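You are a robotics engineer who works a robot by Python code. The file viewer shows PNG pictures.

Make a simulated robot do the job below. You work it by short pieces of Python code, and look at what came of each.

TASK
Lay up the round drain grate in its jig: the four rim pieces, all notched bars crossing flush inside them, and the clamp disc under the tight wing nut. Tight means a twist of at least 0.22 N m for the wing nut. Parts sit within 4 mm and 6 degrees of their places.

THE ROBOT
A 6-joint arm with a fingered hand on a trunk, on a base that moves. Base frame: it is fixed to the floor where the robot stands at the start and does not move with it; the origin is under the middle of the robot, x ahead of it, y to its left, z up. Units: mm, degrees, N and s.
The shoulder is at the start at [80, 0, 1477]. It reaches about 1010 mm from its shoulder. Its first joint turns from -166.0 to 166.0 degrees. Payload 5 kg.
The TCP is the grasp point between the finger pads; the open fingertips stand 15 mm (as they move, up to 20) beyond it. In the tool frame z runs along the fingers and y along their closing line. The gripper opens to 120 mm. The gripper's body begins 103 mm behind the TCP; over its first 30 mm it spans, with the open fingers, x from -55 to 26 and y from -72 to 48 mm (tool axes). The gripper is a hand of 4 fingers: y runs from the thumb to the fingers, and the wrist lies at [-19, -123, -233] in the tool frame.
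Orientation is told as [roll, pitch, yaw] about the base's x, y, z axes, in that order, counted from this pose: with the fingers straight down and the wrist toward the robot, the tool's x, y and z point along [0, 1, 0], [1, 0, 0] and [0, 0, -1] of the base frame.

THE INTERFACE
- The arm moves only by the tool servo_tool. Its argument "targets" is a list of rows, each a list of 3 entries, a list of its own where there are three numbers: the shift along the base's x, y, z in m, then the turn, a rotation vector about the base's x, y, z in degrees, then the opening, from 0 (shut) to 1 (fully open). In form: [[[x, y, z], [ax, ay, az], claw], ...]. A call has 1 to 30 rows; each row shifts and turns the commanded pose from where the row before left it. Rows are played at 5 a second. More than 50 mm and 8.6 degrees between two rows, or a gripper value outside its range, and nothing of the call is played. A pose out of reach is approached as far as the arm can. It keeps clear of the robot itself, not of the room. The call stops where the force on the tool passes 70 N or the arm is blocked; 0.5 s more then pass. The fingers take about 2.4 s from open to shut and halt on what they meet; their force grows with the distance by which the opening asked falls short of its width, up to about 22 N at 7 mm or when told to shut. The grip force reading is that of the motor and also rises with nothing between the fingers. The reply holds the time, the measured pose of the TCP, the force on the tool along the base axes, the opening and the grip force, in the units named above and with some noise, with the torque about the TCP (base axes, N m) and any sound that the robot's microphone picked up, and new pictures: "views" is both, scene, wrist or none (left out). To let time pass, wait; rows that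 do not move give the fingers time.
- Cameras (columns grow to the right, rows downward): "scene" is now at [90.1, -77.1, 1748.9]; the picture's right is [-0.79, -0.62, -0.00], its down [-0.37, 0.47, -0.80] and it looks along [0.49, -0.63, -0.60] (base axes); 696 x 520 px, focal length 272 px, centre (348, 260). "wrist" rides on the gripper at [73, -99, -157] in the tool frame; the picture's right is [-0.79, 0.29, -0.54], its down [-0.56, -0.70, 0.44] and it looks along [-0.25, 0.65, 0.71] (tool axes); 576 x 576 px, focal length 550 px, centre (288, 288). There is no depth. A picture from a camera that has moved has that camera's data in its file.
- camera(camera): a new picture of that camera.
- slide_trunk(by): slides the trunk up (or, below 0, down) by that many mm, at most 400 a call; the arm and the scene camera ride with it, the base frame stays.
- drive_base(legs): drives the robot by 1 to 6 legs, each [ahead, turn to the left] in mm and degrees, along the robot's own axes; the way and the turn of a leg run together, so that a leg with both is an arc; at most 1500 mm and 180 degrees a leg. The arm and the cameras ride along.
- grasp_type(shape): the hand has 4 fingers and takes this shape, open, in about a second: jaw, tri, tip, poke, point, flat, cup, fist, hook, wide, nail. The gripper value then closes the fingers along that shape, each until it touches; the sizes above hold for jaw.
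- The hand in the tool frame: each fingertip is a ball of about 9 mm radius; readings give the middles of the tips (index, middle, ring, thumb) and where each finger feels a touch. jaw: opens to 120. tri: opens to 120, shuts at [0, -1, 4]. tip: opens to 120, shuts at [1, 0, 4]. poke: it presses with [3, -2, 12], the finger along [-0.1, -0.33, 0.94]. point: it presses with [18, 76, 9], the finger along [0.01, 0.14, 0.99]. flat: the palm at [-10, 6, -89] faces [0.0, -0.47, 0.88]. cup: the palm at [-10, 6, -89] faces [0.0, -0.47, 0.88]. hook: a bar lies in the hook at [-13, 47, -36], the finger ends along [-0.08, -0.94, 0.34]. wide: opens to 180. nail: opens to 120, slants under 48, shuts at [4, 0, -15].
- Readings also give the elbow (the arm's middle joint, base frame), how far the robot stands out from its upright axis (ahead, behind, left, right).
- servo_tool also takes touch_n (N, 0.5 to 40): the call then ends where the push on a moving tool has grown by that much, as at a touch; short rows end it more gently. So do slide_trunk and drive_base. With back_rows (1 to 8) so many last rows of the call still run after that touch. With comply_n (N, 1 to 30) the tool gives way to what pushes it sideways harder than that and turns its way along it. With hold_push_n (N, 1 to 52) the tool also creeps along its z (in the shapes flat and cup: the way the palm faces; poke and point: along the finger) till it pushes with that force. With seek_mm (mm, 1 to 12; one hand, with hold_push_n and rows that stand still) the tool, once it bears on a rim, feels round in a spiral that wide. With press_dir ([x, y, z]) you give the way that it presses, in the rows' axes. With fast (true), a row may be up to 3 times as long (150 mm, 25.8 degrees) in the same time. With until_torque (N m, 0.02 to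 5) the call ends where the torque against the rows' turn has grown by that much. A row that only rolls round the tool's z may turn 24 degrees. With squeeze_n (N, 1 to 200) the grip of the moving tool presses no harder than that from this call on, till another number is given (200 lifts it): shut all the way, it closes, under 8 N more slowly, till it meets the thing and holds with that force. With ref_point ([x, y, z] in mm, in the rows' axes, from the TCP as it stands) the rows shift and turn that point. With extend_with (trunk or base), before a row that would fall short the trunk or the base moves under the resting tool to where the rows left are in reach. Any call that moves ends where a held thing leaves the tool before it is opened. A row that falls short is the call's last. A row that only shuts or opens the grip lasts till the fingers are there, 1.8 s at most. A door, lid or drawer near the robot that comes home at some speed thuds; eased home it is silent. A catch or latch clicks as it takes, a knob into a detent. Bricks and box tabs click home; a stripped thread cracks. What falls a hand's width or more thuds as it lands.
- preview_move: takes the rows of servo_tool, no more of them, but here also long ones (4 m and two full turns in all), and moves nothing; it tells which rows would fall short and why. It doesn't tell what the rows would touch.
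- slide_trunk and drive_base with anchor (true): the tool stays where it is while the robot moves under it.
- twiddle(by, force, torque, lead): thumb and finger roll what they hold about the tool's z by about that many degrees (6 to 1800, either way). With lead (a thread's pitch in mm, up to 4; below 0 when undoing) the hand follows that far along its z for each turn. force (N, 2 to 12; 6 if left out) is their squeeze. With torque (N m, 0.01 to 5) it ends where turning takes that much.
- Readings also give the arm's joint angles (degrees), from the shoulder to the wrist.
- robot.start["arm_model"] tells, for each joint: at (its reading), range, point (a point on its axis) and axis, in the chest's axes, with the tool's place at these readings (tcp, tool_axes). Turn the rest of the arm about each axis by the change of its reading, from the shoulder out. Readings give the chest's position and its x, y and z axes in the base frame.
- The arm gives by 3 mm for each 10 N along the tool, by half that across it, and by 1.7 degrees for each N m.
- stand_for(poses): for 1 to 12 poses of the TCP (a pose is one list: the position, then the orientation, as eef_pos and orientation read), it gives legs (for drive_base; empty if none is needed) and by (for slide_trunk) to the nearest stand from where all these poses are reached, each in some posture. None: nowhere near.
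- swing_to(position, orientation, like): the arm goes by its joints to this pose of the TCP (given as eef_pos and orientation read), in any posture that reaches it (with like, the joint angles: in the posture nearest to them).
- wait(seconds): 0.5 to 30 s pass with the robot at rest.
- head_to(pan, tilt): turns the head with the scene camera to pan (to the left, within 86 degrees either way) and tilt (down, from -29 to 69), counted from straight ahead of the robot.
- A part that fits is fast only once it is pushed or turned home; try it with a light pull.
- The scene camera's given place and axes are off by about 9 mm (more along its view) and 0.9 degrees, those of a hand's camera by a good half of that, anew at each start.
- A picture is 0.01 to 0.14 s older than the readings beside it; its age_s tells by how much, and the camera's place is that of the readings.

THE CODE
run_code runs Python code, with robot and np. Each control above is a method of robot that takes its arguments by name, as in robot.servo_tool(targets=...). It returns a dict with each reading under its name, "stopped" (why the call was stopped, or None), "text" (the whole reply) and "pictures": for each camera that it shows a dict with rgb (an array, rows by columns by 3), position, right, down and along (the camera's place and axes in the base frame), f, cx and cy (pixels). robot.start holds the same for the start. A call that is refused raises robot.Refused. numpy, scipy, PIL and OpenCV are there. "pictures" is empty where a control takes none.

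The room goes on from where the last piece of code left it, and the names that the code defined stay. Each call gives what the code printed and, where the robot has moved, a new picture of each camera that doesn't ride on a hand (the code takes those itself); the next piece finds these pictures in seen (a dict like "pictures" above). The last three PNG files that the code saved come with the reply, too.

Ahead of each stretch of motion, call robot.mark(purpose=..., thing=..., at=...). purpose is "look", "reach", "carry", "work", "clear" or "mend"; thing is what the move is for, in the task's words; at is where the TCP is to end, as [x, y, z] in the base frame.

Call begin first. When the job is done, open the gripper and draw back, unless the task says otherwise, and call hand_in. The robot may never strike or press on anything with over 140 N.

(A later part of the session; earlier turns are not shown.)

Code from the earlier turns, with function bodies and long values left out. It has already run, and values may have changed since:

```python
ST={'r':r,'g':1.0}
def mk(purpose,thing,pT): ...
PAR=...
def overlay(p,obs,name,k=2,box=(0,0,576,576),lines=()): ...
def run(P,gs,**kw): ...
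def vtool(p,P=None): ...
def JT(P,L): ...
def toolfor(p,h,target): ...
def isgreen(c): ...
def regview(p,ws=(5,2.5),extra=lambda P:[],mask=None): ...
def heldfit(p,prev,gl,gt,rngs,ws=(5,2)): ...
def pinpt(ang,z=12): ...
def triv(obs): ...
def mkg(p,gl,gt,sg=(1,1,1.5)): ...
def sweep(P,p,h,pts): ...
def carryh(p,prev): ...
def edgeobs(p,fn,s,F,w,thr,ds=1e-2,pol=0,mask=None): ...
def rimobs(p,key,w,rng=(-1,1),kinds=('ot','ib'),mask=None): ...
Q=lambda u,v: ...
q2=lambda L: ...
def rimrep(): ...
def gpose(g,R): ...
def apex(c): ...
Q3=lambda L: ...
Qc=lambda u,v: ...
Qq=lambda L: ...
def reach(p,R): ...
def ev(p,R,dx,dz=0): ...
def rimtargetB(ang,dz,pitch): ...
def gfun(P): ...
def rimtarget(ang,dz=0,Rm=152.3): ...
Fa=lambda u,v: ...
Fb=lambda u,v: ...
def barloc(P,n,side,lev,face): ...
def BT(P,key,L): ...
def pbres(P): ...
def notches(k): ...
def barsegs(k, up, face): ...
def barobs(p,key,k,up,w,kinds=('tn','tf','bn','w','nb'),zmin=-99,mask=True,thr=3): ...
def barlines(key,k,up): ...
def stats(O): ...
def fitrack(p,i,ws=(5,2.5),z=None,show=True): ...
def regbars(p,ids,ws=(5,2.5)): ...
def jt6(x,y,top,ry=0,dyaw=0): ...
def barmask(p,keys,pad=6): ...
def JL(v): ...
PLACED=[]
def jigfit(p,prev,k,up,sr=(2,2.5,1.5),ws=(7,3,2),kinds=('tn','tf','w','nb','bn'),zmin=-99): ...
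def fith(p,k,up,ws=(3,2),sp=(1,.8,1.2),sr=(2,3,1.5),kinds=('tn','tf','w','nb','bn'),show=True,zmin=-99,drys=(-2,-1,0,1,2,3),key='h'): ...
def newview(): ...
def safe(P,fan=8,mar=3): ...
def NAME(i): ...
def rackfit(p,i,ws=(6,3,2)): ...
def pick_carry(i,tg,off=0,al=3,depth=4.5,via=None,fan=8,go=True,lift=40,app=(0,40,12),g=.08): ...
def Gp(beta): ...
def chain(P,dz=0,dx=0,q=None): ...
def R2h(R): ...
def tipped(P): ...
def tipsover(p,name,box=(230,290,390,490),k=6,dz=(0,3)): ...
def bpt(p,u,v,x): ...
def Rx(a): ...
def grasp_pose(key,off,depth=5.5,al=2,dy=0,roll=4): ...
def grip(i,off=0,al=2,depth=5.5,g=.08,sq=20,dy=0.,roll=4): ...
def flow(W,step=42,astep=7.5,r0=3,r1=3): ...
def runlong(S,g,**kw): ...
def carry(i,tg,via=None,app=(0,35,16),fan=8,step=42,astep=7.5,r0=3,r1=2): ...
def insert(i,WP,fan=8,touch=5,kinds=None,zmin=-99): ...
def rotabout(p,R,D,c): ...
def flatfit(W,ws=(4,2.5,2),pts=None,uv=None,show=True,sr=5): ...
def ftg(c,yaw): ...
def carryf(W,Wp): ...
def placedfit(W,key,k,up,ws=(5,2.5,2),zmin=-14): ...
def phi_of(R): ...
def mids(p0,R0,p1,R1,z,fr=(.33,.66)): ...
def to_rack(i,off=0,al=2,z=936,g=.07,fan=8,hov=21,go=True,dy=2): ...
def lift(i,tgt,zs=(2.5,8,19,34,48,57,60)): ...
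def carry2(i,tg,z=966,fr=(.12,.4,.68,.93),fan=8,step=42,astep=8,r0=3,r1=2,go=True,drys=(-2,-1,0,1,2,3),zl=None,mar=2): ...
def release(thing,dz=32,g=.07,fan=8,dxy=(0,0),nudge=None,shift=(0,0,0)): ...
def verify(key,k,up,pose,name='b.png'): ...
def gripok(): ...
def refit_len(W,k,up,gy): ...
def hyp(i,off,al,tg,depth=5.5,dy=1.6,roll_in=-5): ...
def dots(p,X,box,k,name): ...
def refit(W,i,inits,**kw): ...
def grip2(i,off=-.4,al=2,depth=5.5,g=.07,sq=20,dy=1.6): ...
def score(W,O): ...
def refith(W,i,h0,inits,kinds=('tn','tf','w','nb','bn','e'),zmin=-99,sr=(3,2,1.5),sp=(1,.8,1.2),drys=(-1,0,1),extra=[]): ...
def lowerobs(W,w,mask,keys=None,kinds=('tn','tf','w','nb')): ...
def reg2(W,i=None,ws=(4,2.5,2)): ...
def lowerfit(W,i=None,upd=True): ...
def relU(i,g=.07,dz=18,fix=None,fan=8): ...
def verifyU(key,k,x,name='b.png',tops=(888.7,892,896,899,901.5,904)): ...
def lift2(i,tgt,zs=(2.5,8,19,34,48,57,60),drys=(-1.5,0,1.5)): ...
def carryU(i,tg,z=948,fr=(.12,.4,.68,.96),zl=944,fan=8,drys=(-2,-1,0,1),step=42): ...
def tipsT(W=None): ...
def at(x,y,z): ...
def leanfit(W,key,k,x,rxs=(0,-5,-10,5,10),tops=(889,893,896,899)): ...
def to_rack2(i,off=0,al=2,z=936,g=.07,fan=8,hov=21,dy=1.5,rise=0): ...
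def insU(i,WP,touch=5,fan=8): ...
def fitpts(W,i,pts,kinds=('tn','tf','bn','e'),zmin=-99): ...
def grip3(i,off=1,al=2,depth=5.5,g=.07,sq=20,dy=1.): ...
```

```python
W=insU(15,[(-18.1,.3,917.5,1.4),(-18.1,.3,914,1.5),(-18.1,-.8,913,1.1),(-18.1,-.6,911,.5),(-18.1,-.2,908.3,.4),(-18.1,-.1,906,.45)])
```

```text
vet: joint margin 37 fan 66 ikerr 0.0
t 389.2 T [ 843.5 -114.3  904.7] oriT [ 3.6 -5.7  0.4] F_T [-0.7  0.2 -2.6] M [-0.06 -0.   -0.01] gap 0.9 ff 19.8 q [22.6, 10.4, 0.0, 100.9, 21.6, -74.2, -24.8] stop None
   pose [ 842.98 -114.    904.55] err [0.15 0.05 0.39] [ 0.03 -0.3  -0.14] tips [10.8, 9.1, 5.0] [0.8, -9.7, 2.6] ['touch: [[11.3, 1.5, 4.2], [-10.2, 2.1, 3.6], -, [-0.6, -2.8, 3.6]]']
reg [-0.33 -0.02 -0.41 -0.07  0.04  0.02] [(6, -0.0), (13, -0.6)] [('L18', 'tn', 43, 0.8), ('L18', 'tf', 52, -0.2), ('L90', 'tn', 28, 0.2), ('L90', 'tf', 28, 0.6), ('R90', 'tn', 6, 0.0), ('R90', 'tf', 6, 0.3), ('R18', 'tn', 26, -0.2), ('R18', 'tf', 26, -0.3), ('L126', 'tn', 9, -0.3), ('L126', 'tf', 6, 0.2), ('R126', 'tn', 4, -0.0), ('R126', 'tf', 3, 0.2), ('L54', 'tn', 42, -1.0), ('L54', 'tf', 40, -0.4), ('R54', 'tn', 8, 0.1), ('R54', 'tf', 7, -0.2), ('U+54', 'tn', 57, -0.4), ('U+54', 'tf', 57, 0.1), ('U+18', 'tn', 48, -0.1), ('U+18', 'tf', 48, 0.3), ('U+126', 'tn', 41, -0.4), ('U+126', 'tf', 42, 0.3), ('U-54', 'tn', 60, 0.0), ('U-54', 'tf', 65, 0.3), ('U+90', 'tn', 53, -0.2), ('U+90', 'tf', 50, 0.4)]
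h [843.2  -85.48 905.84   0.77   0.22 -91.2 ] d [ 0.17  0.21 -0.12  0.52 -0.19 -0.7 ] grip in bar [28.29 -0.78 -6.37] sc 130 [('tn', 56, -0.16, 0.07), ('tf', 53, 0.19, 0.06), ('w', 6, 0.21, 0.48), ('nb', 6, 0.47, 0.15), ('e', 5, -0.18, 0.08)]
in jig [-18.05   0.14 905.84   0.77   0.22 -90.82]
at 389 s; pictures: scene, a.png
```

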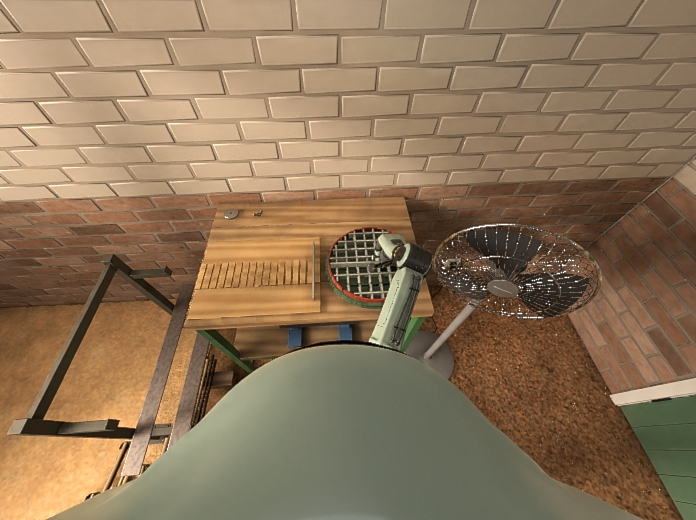

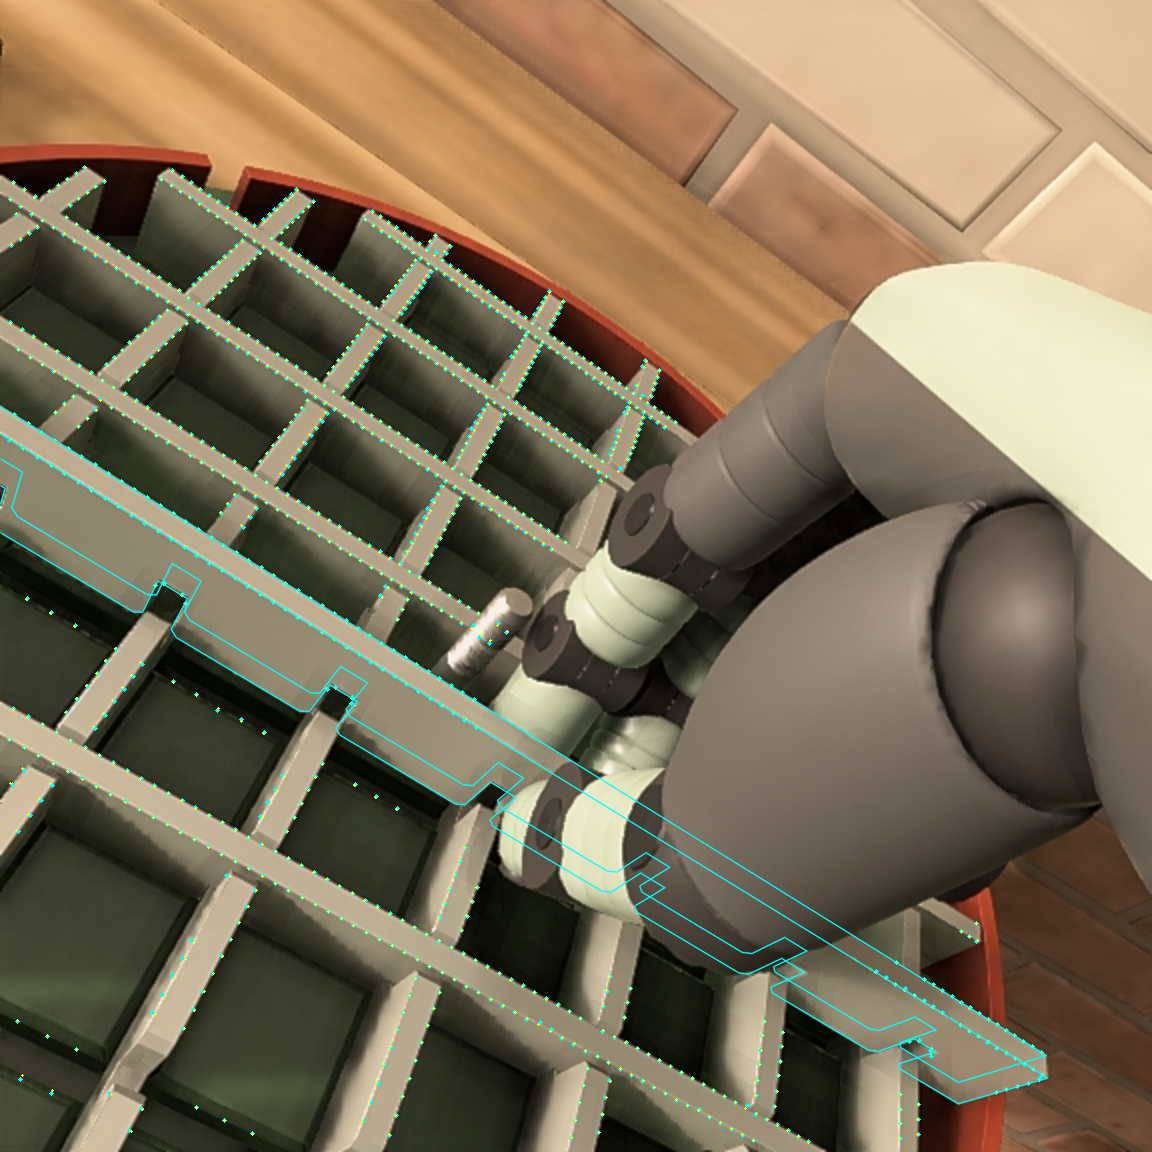

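```python
def tweak(i,tg,touch=None):
    Wp=ST['w'];h=PAR['h'].copy()
    P=[vtool(Wp),toolfor(Wp,h,tg)]
    r=run(P,[0]);W=newview();carryh(W,Wp);reg2(W,i);PAR['h']=h;carryh(W,Wp)
    O=refith(W,i,PAR['h'].copy(),[(0,0,0,0,0,yw) for yw in(0,-1,1)],drys=(-1,0,1),sr=(1,1,.8),sp=(.5,.4,.4),kinds=('tn','tf','w','nb','e'),zmin=-16);print(JL(PAR['h']));return W
W=tweak(15,jt6(-18.15,-.1,905.2,.2,-90)+[0,0,0,.3,0,0])
```

```text
t 389.8 T [ 843.8 -115.2  904.6] oriT [ 4.1 -5.2  1.2] F_T [ 0.9 -1.1 -2.6] M [-0.02  0.04 -0.03] gap 0.9 ff 19.7 q [22.8, 11.0, 0.0, 100.4, 22.2, -74.9, -25.6] stop None
   pose [ 843.64 -114.3   904.57] err [ 0.7  -0.03  1.06] [ 0.39 -0.12  0.05] tips [10.8, 9.1, 5.0] [0.8, -9.7, 2.6] ['touch: [[10.7, 1.6, 4.0], [-10.6, 1.8, 3.7], -, [0.2, -3.6, 4.2]]']
reg [-0.32  0.15 -0.31 -0.11  0.06  0.01] [(6, -0.1), (12, -0.6)] [('L18', 'tn', 47, 0.8), ('L18', 'tf', 52, -0.2), ('L90', 'tn', 28, 0.2), ('L90', 'tf', 28, 0.6), ('R90', 'tn', 6, 0.0), ('R90', 'tf', 6, 0.2), ('R18', 'tn', 25, -0.2), ('R18', 'tf', 26, -0.3), ('L126', 'tn', 10, -0.3), ('L126', 'tf', 7, 0.2), ('R126', 'tn', 3, -0.1), ('R126', 'tf', 4, -0.1), ('L54', 'tn', 43, -0.9), ('L54', 'tf', 41, -0.5), ('R54', 'tn', 8, 0.1), ('R54', 'tf', 8, -0.1), ('U+54', 'tn', 58, -0.4), ('U+54', 'tf', 58, 0.2), ('U+18', 'tn', 49, -0.1), ('U+18', 'tf', 49, 0.4), ('U+126', 'tn', 41, -0.3), ('U+126', 'tf', 41, 0.3), ('U-54', 'tn', 58, 0.0), ('U-54', 'tf', 64, 0.3), ('U+90', 'tn', 52, -0.1), ('U+90', 'tf', 52, 0.4)]
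h [843.49 -85.53 906.02   0.62   0.23 -90.52] d [ 0.05  0.08 -0.07  0.26 -0.25 -0.21] grip in bar [28.35 -0.76 -6.42] sc 135 [('tn', 57, -0.13, 0.06), ('tf', 53, 0.16, 0.05), ('w', 6, 0.25, 0.48), ('nb', 6, 0.35, 0.12), ('e', 5, -0.19, 0.18)]
[-17.75   0.09 906.02   0.62   0.23 -90.14]
at 390 s; pictures: scene, a.png
```

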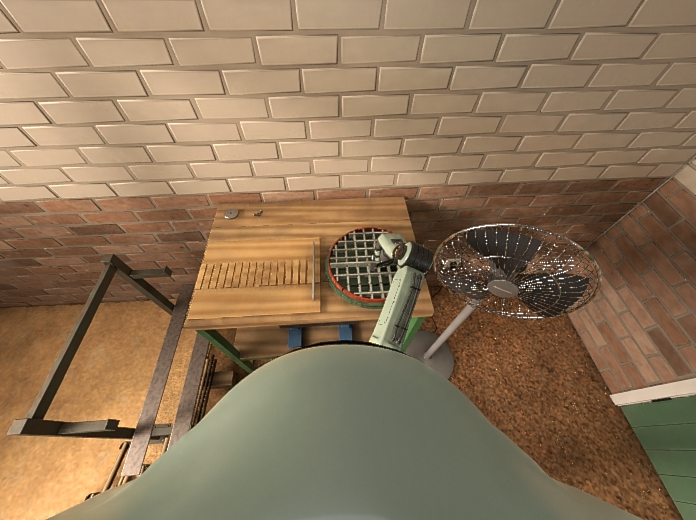

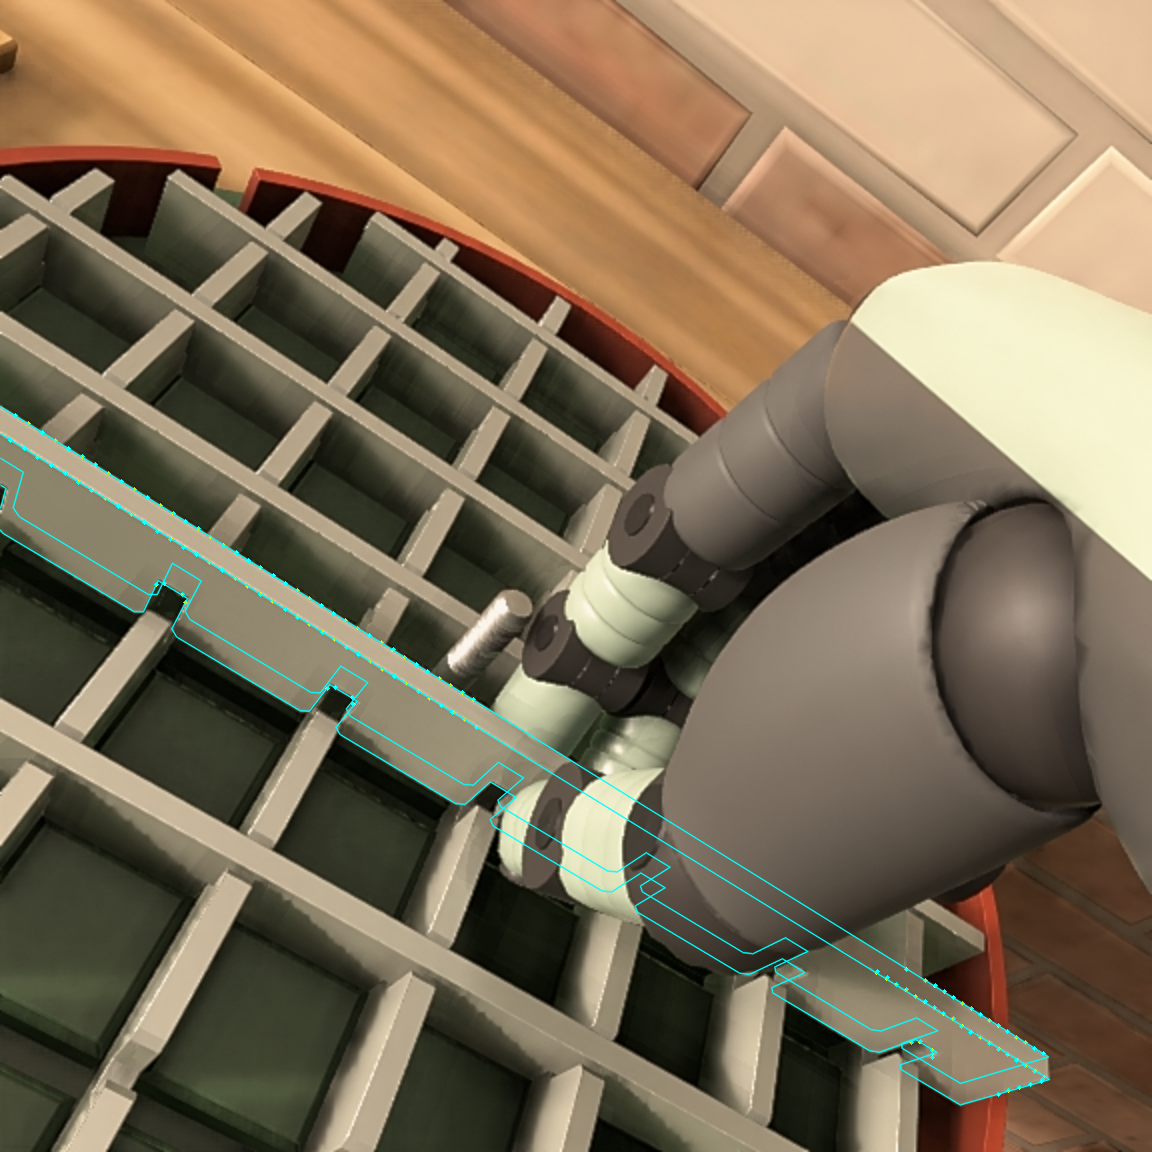

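```python
r=relU(15,dz=27,fix=jt6(-18.15,-.1,905.2,.2,-90)+[0,0,0,.3,0,0])
W=verifyU('U-18',18,-18)
```

```text
vet: joint margin 36 fan 64 ikerr 0.0
t 391.8 T [ 843.  -114.8  930. ] oriT [ 3.9 -4.8  1.1] F_T [-0.8 -0.3 -0.8] M [ 0.01  0.01 -0.01] gap 9.4 ff 0.0 q [22.8, 12.1, 0.0, 103.5, 21.5, -79.2, -23.9] stop None
   pose [ 842.68 -114.64  929.92] err [-0.31 -0.3  -0.53] [-0.05  0.03 -0.24] tips [10.7, 12.4, 4.9] [-0.6, -14.2, 3.2] []
reg [-0.57 -0.28  0.2  -0.08  0.02  0.04] [(4, 0.02), (1, 1.58)] [('L18', 'tn', 49, 0.8), ('L18', 'tf', 53, -0.2), ('L90', 'tn', 32, 0.1), ('L90', 'tf', 31, 0.5), ('R90', 'tn', 5, -0.1), ('R90', 'tf', 5, 0.2), ('R18', 'tn', 36, 0.3), ('R18', 'tf', 30, -0.3), ('L126', 'tn', 8, -0.3), ('L126', 'tf', 5, 0.2), ('R126', 'tn', 1, 0.1), ('R126', 'tf', 3, -0.3), ('L54', 'tn', 42, -0.9), ('L54', 'tf', 40, -0.4), ('R54', 'tn', 8, 0.2), ('R54', 'tf', 7, -0.0), ('U+54', 'tn', 56, -0.4), ('U+54', 'tf', 58, 0.1), ('U+18', 'tn', 50, -0.1), ('U+18', 'tf', 47, 0.3), ('U+126', 'tn', 39, -0.3), ('U+126', 'tf', 40, 0.3), ('U-54', 'tn', 54, -0.0), ('U-54', 'tf', 60, 0.3), ('U+90', 'tn', 54, -0.1), ('U+90', 'tf', 53, 0.3)]
U-18 [-17.96   0.04 887.75   0.41   0.06 -89.96] sc 115 [('tn', 62, -0.07, 0.07), ('tf', 60, 0.24, 0.13), ('e', 2, -0.05, 0.09)]
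at 392 s; pictures: scene, b.png
```

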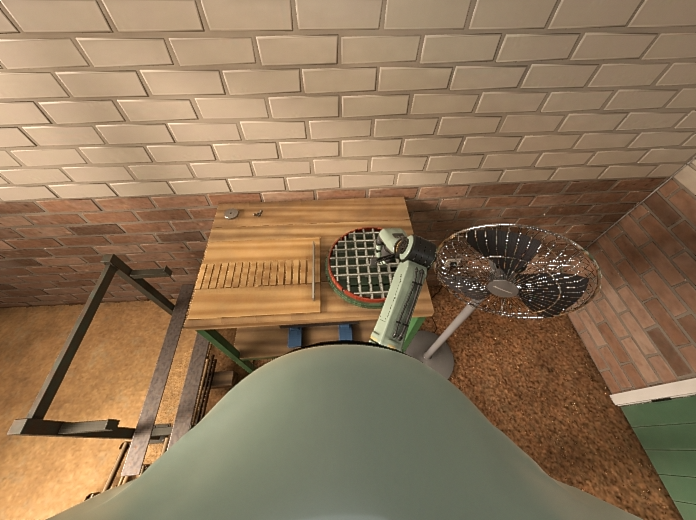

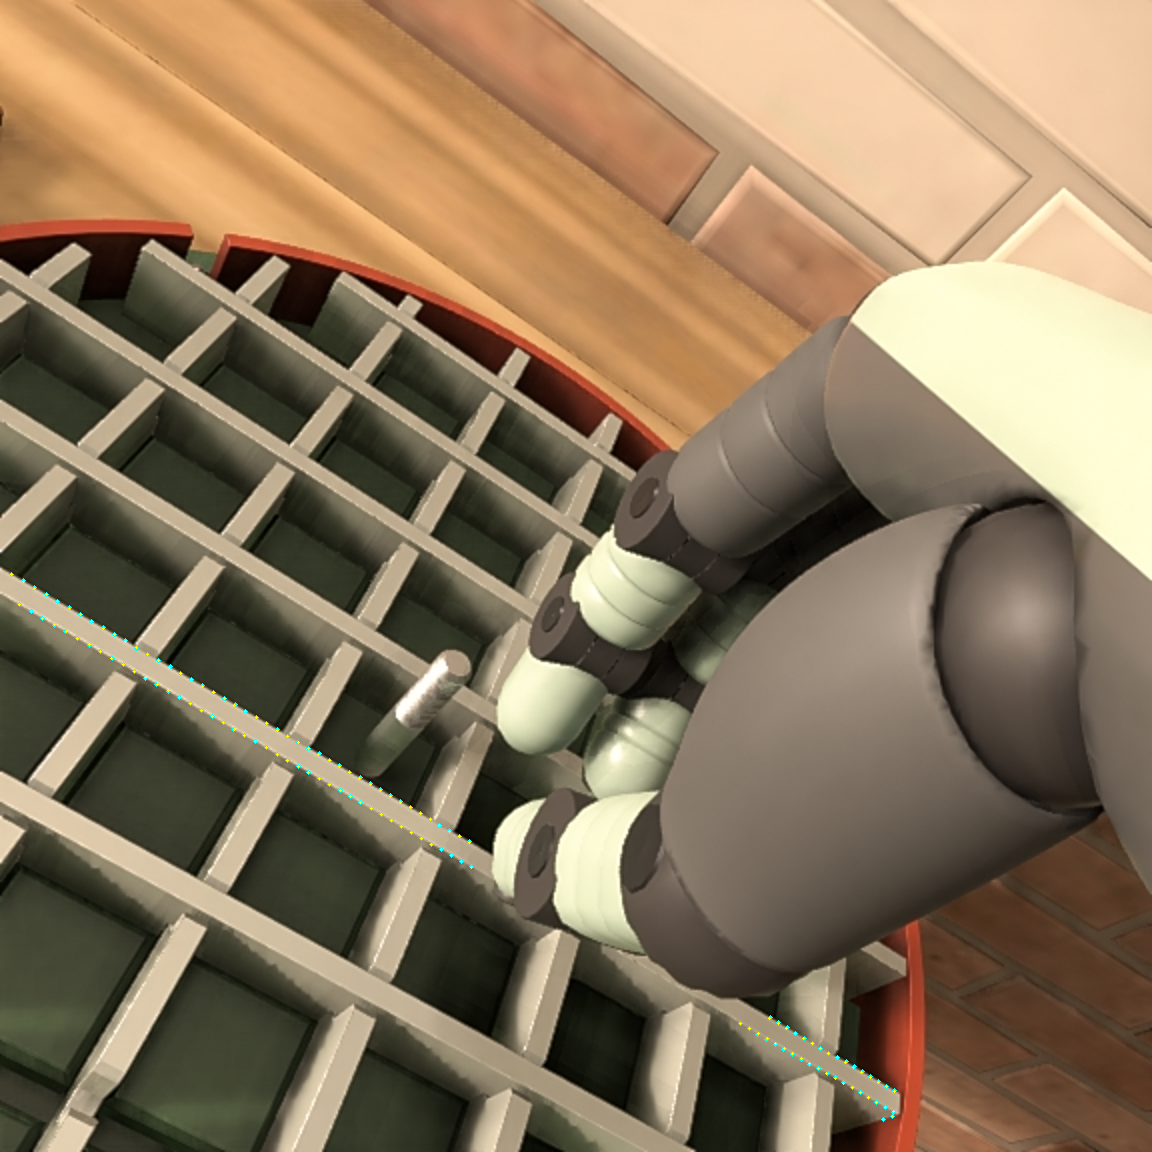

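```python
PLACED.append(('U-18',18));PAR['U-18']=jt6(-18.3,0,888.3,0,-90);Wstud5=ST['w']
p0,R0=ST['pose'];pg,Rg=grasp_pose('b16',1,5.5,2,1.8,0);ph=pg+[0,0,21]
M=mids(p0,R0,ph,Rg,941,(.05,.35,.65,.9));M[2][0][2]=932;M[-1][0][2]=920
S=flow([(p0,R0)]+M+[(ph,Rg)],step=47,astep=8.2,r0=1,r1=2);safe(S,8,2)
print([np.round(p).tolist() for p,R in S[:4]])
mk('reach',NAME(16),pg);r=run(S,[.07]*(len(S)-1))
W=newview();O=rackfit(W,16);overlay(W,O,'a.png',2,lines=barlines('b16',90,False))
```

```text
vet: joint margin 11 fan 73 ikerr 0.0
[[843.0, -115.0, 930.0], [843.0, -104.0, 939.0], [843.0, -83.0, 941.0], [844.0, -63.0, 941.0]]
t 395.3 T [848.  124.  904.5] oriT [-2.  -0.3 89.8] F_T [-0.4  1.   0.5] M [ 0.01 -0.02  0.02] gap 9.4 ff 0.0 q [1.0, 27.1, 0.0, 78.5, 38.7, -103.6, -85.4] stop None
   pose [847.79 124.22 904.72] err [-0.27 -0.07  0.23] [ 0.36 -0.07  0.19] tips [10.7, 12.4, 4.9] [-0.6, -14.2, 3.2] []
b16 [847.5  121.96 884.18   0.71   0.03  -0.37] d [ 0.29  0.66 -0.12  0.71  0.03  0.02] sc 183 [('tn', 57, -0.06, 0.07), ('tf', 55, 0.03, 0.12), ('e', 6, -0.3, 0.09), ('w', 16, 0.23, 0.16), ('nb', 8, 0.15, 0.15)]
at 395 s; pictures: scene, a.png
```

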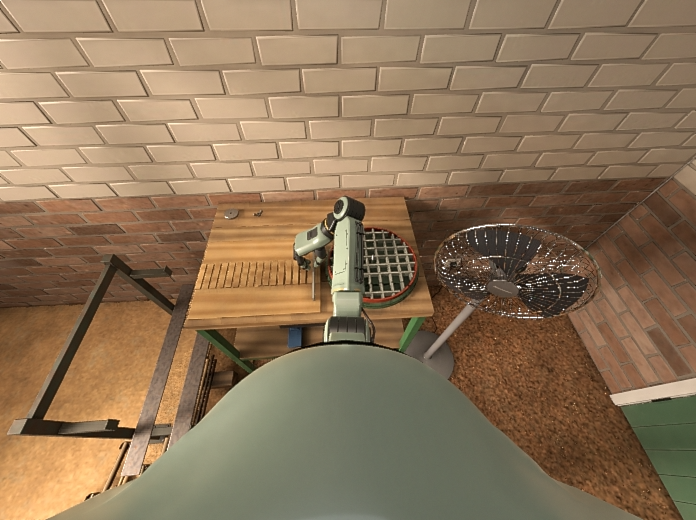

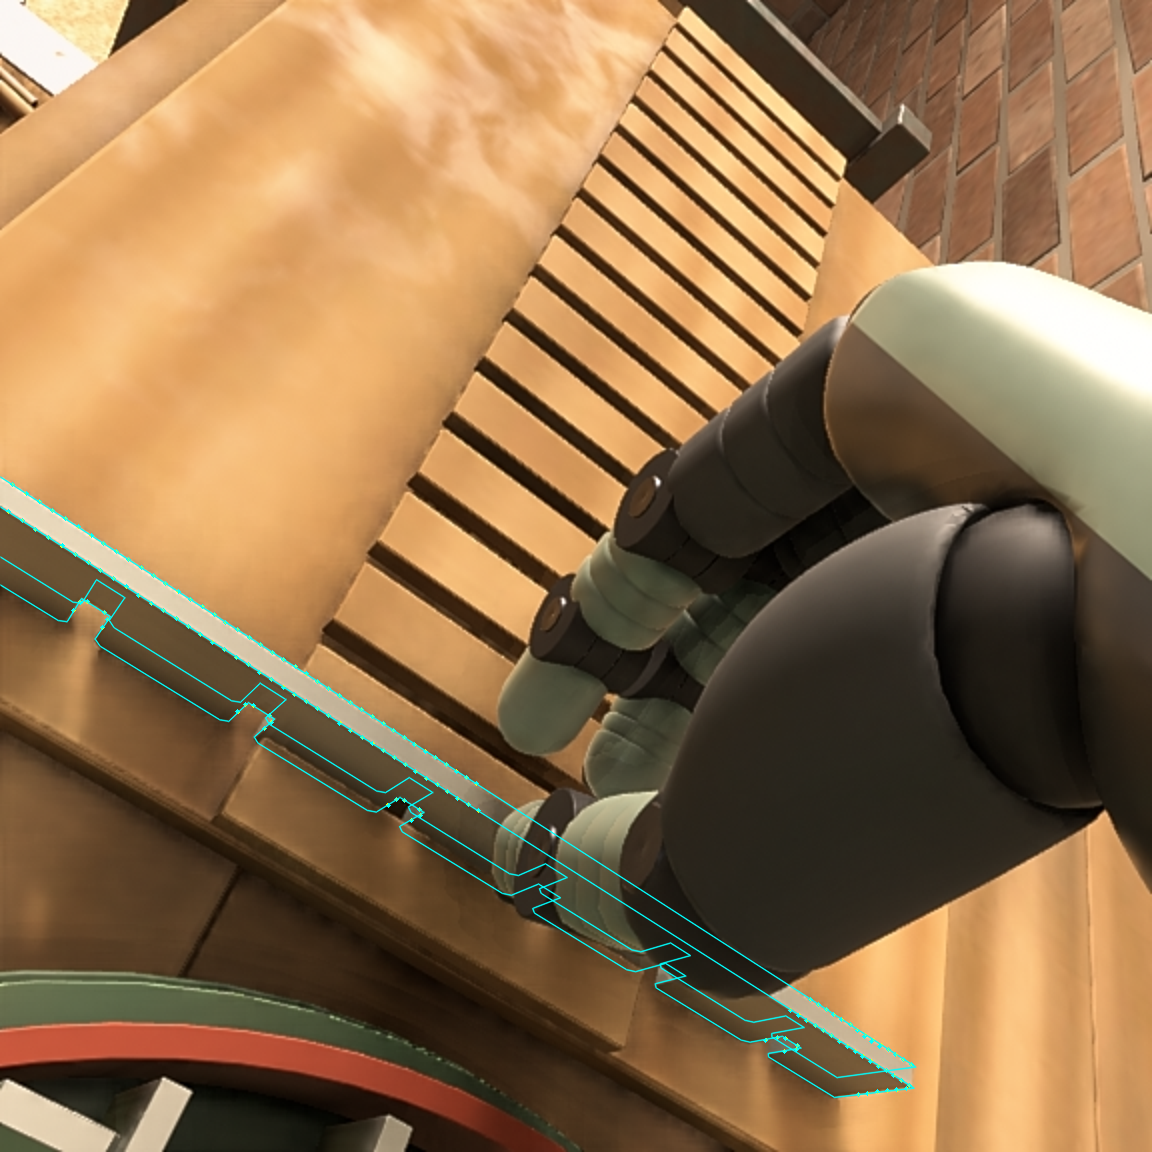

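```python
W=grip3(16,off=1.,dy=.5,depth=5.3);gripok()
W=lift2(16,JT(PAR,[-90,0,30]));gripok()
```

```text
vet: joint margin 11 fan 208 ikerr 0.0
t 397.7 T [850.5 122.3 883.3] oriT [-2.1  0.1 89.8] F_T [-0.8  0.3 -0.5] M [-0.    0.01  0.01] gap 1.6 ff 20.0 q [0.9, 27.0, 0.0, 75.4, 37.7, -101.0, -87.5] stop None
   pose [850.01 122.74 883.81] err [ 1.66 -0.98  0.23] [-0.09 -0.1   0.18] tips [10.0, 8.0, 4.8] [-0.2, -9.8, 3.0] ['mean force: [-0.38, 0.23, -0.16]', 'touch: [[11.6, 2.2, 4.4], [-10.3, 1.5, 3.8], -, [-0.2, -3.6, 2.8]]']
[[10.0, 8.0, 4.8], [-12.5, 8.0, 3.5], [-32.7, -8.0, -74.3], [-0.2, -9.8, 3.0]]
h [848.67 122.59 884.71  -1.12   0.11  -0.6 ] d [ 1.17  0.63  0.53 -1.83  0.09 -0.23] grip in bar [ 1.53 -0.94 -5.61] sc 178 [('tn', 55, -0.04, 0.04), ('tf', 52, -0.06, 0.07), ('e', 6, -0.2, 0.2), ('w', 16, 0.12, 0.42), ('nb', 8, 0.3, 0.12)]
vet: joint margin 7 fan 208 ikerr 0.0
t 399.4 T [849.5 123.8 944.1] oriT [-2.1  0.1 89.8] F_T [ 0.6 -0.8 -1.4] M [ 0.02  0.02 -0.03] gap 1.8 ff 20.5 q [0.9, 28.6, 0.0, 82.8, 39.1, -108.0, -81.7] stop None
   pose [849.41 123.73 943.38] err [-0.6   1.   -0.44] [-0.02 -0.01 -0.05] tips [10.0, 8.0, 4.8] [-0.2, -9.8, 3.0] ['touch: [[11.4, 2.2, 4.5], [-11.1, 2.0, 4.2], -, [0.3, -3.2, 3.3]]']
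h [848.05 123.86 943.86  -2.02  -1.25  -1.04] d [-0.02  0.27 -0.42 -0.87 -1.35 -0.39] grip in bar [ 1.44 -1.12 -5.25] sc 219 [('tn', 55, -0.06, 0.06), ('tf', 52, 0.07, 0.11), ('w', 24, 0.12, 0.46), ('nb', 8, 0.6, 0.04), ('bn', 36, 0.06, 0.06), ('e', 8, -0.07, 0.05)]
at 399 s; pictures: scene, a.png
```

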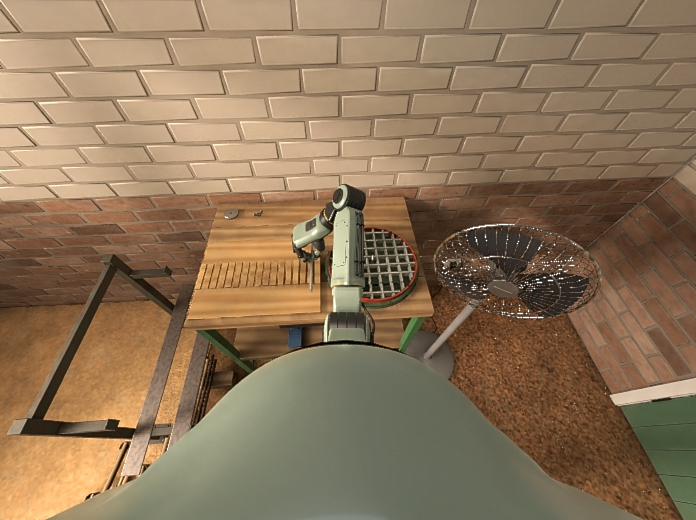

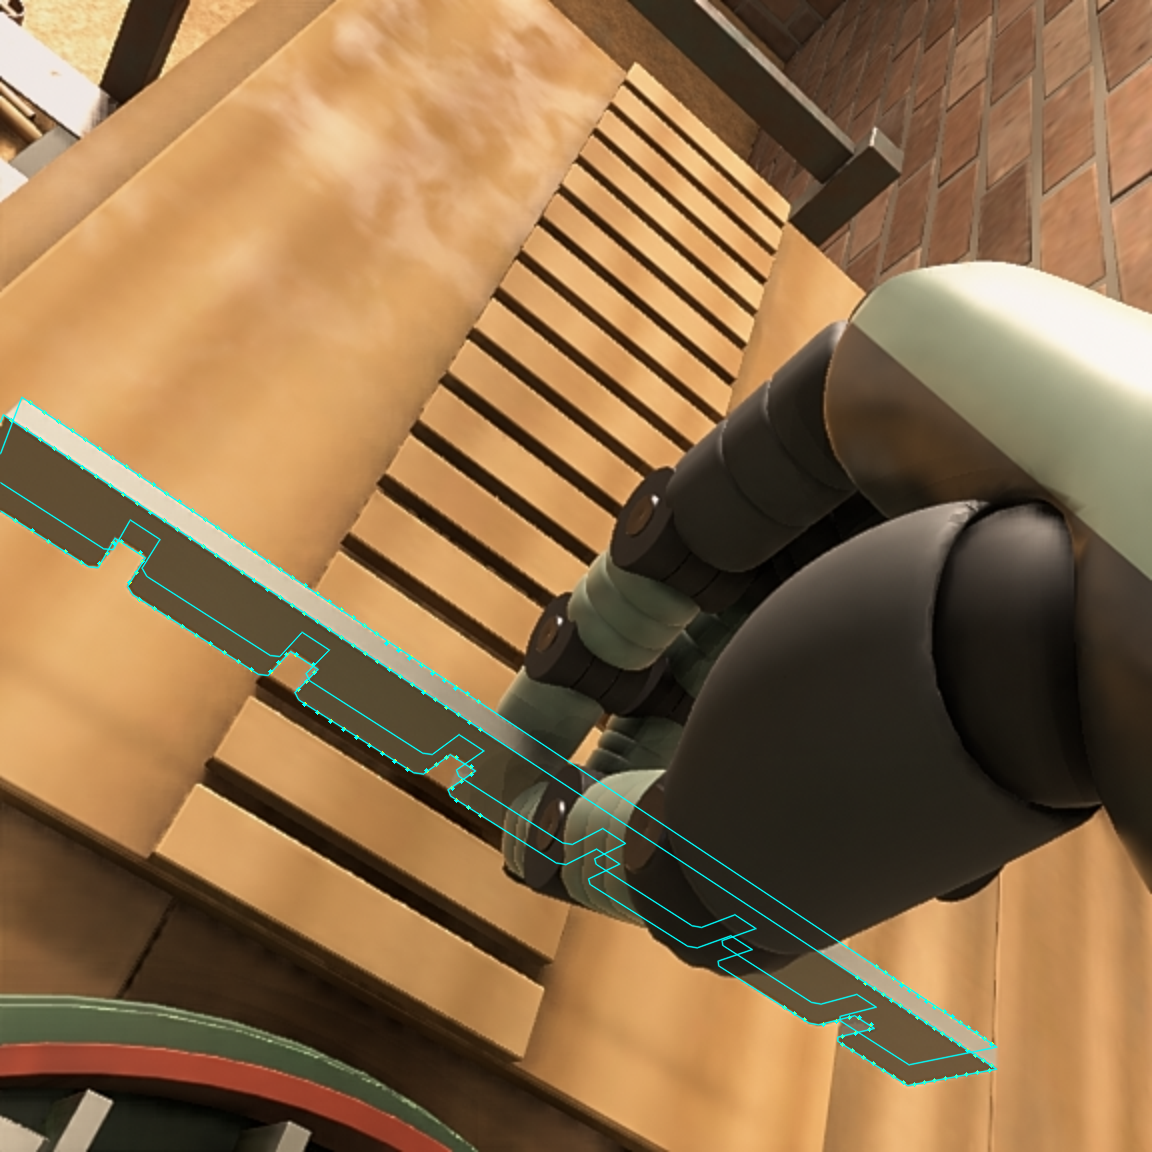

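```python
W=carryU(16,jt6(-89.4,0,921,.5,-90),z=947,zl=938,fr=(.12,.4,.76,.94),drys=(-1,0,1));gripok()
```

```text
vet: joint margin 7 fan 113 ikerr 0.0
15
t 402.7 T [770.7 -87.5 920.5] oriT [-0.4 -1.7  0.6] F_T [-0.2 -0.1 -1.7] M [-0.01  0.01  0.01] gap 1.8 ff 19.3 q [20.6, 2.4, 0.0, 116.0, 15.3, -82.6, -22.3] stop None
   pose [770.9 -87.1 920.7] err [-0.85 -0.61  0.23] [0.01 0.23 0.2 ] tips [11.3, 9.1, 5.2] [-0.2, -9.8, 3.0] ['touch: [[10.8, 2.2, 4.2], [-10.8, 2.3, 4.0], -, [-0.7, -3.4, 2.9]]']
reg [ 0.01  0.51  0.06 -0.04  0.08  0.03] [(12, -0.11), (6, -0.79)] [('L18', 'tn', 55, 0.5), ('L18', 'tf', 62, -0.0), ('L90', 'tn', 50, -0.1), ('L90', 'tf', 50, 0.5), ('R90', 'tn', 7, -0.1), ('R90', 'tf', 6, 0.3), ('R18', 'tn', 22, -0.1), ('R18', 'tf', 21, -0.2), ('L126', 'tn', 32, -0.4), ('L126', 'tf', 33, 0.1), ('R126', 'tf', 1, 0.2), ('L54', 'tn', 50, 0.2), ('L54', 'tf', 58, -0.9), ('R54', 'tn', 8, 0.1), ('R54', 'tf', 7, -0.2), ('U+54', 'tn', 57, -0.3), ('U+54', 'tf', 53, 0.2), ('U+18', 'tn', 56, -0.1), ('U+18', 'tf', 56, 0.4), ('U+126', 'tn', 41, -0.3), ('U+126', 'tf', 40, 0.3), ('U-126', 'tn', 53, -0.1), ('U-126', 'tf', 57, 0.2), ('U-54', 'tn', 53, 0.1), ('U-54', 'tf', 55, 0.4), ('U+90', 'tn', 52, -0.2), ('U+90', 'tf', 50, 0.3), ('U-18', 'tn', 54, -0.1), ('U-18', 'tf', 54, 0.3)]
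h [770.74 -84.93 921.39  -0.41   0.3  -90.39] d [-0.26  0.32  0.11 -0.1  -0.17 -0.23] grip in bar [ 1.74 -0.85 -5.36] sc 204 [('tn', 55, -0.16, 0.06), ('tf', 52, 0.1, 0.14), ('w', 21, 0.11, 0.44), ('nb', 8, 0.69, 0.17), ('bn', 35, -0.04, 0.06), ('e', 8, -0.13, 0.13)]
in jig [-90.51   0.21 921.39  -0.41   0.3  -90.01]
at 403 s; pictures: scene, a.png
```

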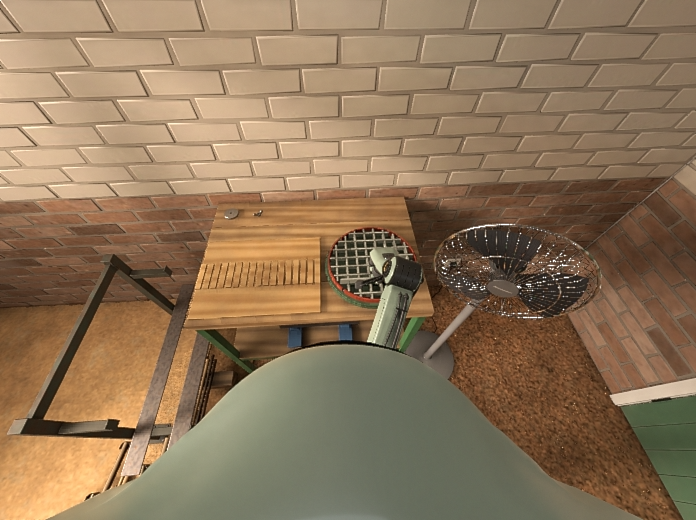

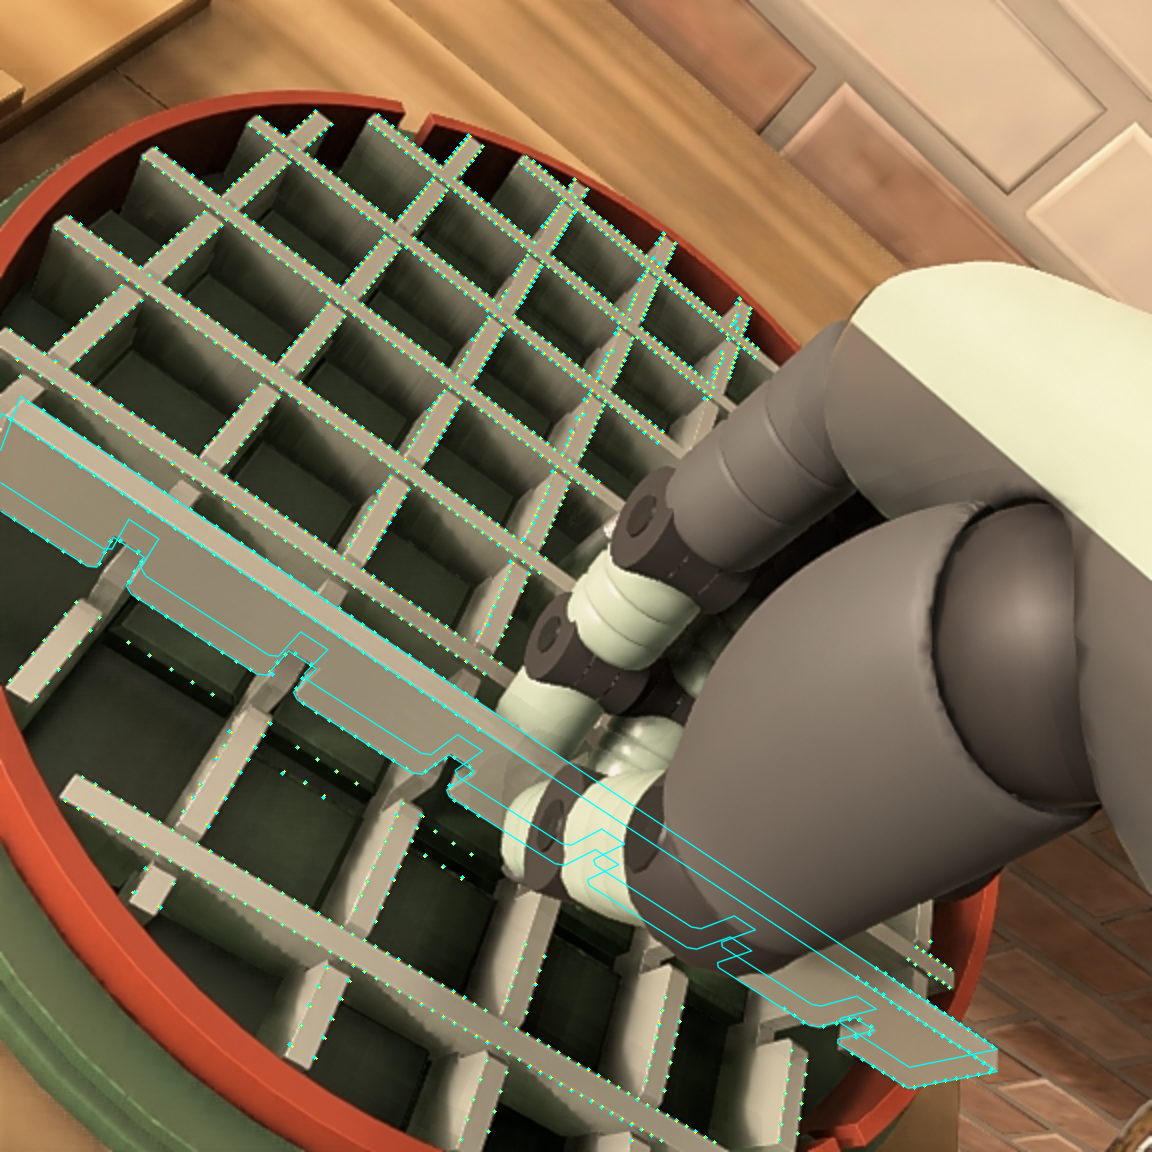

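```python
W=insU(16,[(-89.2,.1,916.5,.8),(-89.3,.1,914,.8),(-89.4,-.5,912.8,.5),(-89.6,-.4,911,0),(-90,-.2,908,0),(-90.2,-.15,905.5,0),(-90.2,-.15,903.6,0)])
```

```text
vet: joint margin 31 fan 112 ikerr 0.0
t 404.4 T [770.6 -87.2 903.5] oriT [-0.4 -2.1  0.2] F_T [-0.7  0.  -0.7] M [-0.04  0.   -0.05] gap 2.5 ff 20.0 q [20.5, 1.2, 0.0, 113.9, 15.2, -79.0, -22.7] stop None
   pose [770.88 -87.13 902.96] err [-0.34 -0.17 -0.02] [ 0.34 -0.04 -0.5 ] tips [10.5, 8.2, 3.5] [-0.2, -9.8, 3.0] ['touch: [[11.1, 1.9, 3.4], [-12.5, 2.4, 5.1], -, [0.6, -2.8, 3.6]]']
reg [ 1.    0.22 -0.03 -0.08  0.02  0.01] [(2, 0.45)] [('L18', 'tn', 51, 0.2), ('L18', 'tf', 54, 0.1), ('L90', 'tn', 52, -0.5), ('L90', 'tf', 52, 0.2), ('R90', 'tn', 4, -0.2), ('R90', 'tf', 4, 0.2), ('R18', 'tn', 20, 0.6), ('R18', 'tf', 21, -0.2), ('L126', 'tn', 36, -0.1), ('L126', 'tf', 34, 0.3), ('R126', 'tn', 4, -0.4), ('R126', 'tf', 5, 0.3), ('L54', 'tn', 52, 0.4), ('L54', 'tf', 59, -0.7), ('R54', 'tn', 6, 0.2), ('R54', 'tf', 5, -0.1), ('U+54', 'tn', 57, -0.4), ('U+54', 'tf', 56, 0.2), ('U+18', 'tn', 56, -0.1), ('U+18', 'tf', 56, 0.4), ('U+126', 'tn', 41, -0.4), ('U+126', 'tf', 42, 0.2), ('U-126', 'tn', 54, -0.2), ('U-126', 'tf', 59, 0.0), ('U-54', 'tn', 56, -0.0), ('U-54', 'tf', 54, 0.4), ('U+90', 'tn', 50, -0.2), ('U+90', 'tf', 52, 0.3), ('U-18', 'tn', 53, -0.2), ('U-18', 'tf', 53, 0.3)]
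h [771.57 -85.58 904.02  -0.04   1.18 -89.67] d [-0.15 -0.33  0.46 -0.06  0.92  1.21] grip in bar [ 1.49 -0.73 -5.8 ] sc 146 [('tn', 53, -0.09, 0.05), ('tf', 51, 0.14, 0.09), ('w', 7, 0.28, 0.39), ('nb', 8, 0.31, 0.15), ('e', 5, -0.12, 0.16)]
in jig [-89.68  -0.43 904.02  -0.04   1.18 -89.29]
at 404 s; pictures: scene, a.png
```

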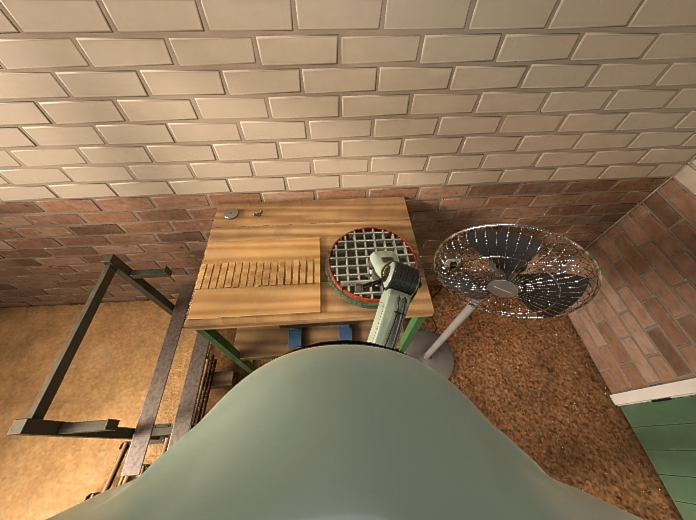

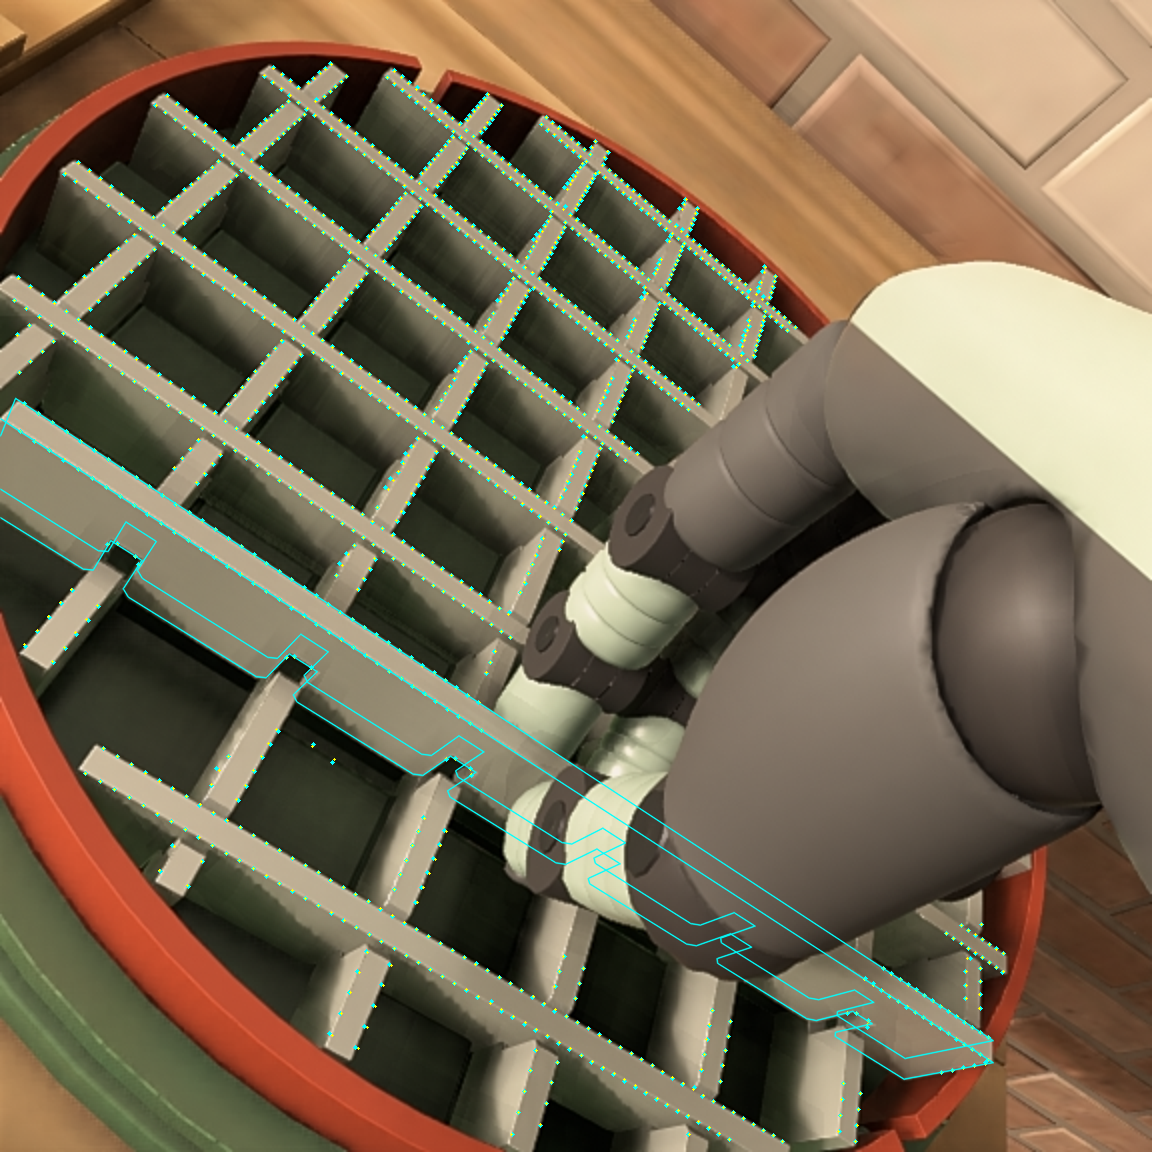

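```python
W=tweak(16,jt6(-90.2,-.1,904,.1,-90))
```

```text
t 404.8 T [770.6 -88.4 902.3] oriT [-1.4 -2.1 -0.4] F_T [-0.4  1.4 -1.8] M [-0.01 -0.01  0.  ] gap 2.5 ff 20.3 q [19.8, 0.9, 0.0, 114.5, 13.8, -78.6, -22.2] stop None
   pose [771.05 -87.82 902.88] err [-0.29 -1.22 -0.05] [ 0.12 -0.06  0.24] tips [10.5, 8.2, 3.5] [-0.2, -9.8, 3.0] ['touch: [[10.6, 2.1, 3.0], [-11.9, 1.6, 5.0], -, [0.1, -3.0, 3.0]]']
reg [-0.23  0.78  0.27 -0.12  0.14 -0.01] [(1, 1.8)] [('L18', 'tn', 54, 0.3), ('L18', 'tf', 55, 0.1), ('L90', 'tn', 47, -0.5), ('L90', 'tf', 47, 0.1), ('R90', 'tn', 4, -0.2), ('R90', 'tf', 4, 0.2), ('R18', 'tn', 22, 0.7), ('R18', 'tf', 22, -0.2), ('L126', 'tn', 36, -0.2), ('L126', 'tf', 34, 0.2), ('R126', 'tn', 2, -0.7), ('R126', 'tf', 3, 0.4), ('L54', 'tn', 50, 0.3), ('L54', 'tf', 59, -0.7), ('R54', 'tn', 5, 0.1), ('R54', 'tf', 5, -0.2), ('U+54', 'tn', 57, -0.3), ('U+54', 'tf', 56, 0.2), ('U+18', 'tn', 57, -0.1), ('U+18', 'tf', 57, 0.4), ('U+126', 'tn', 43, -0.3), ('U+126', 'tf', 43, 0.3), ('U-126', 'tn', 56, -0.2), ('U-126', 'tf', 57, 0.1), ('U-54', 'tn', 54, -0.0), ('U-54', 'tf', 52, 0.4), ('U+90', 'tn', 53, -0.1), ('U+90', 'tf', 51, 0.4), ('U-18', 'tn', 53, -0.2), ('U-18', 'tf', 52, 0.3)]
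h [770.43 -85.7  904.39  -0.24   0.38 -89.94] d [-0.1  -0.02  0.17 -0.16  0.27  0.22] grip in bar [ 1.5  -0.62 -5.96] sc 143 [('tn', 53, -0.11, 0.05), ('tf', 51, 0.11, 0.08), ('w', 7, 0.19, 0.48), ('nb', 8, 0.29, 0.2), ('e', 5, -0.11, 0.28)]
[-90.82  -0.56 904.39  -0.24   0.38 -89.56]
at 405 s; pictures: scene, a.png
```

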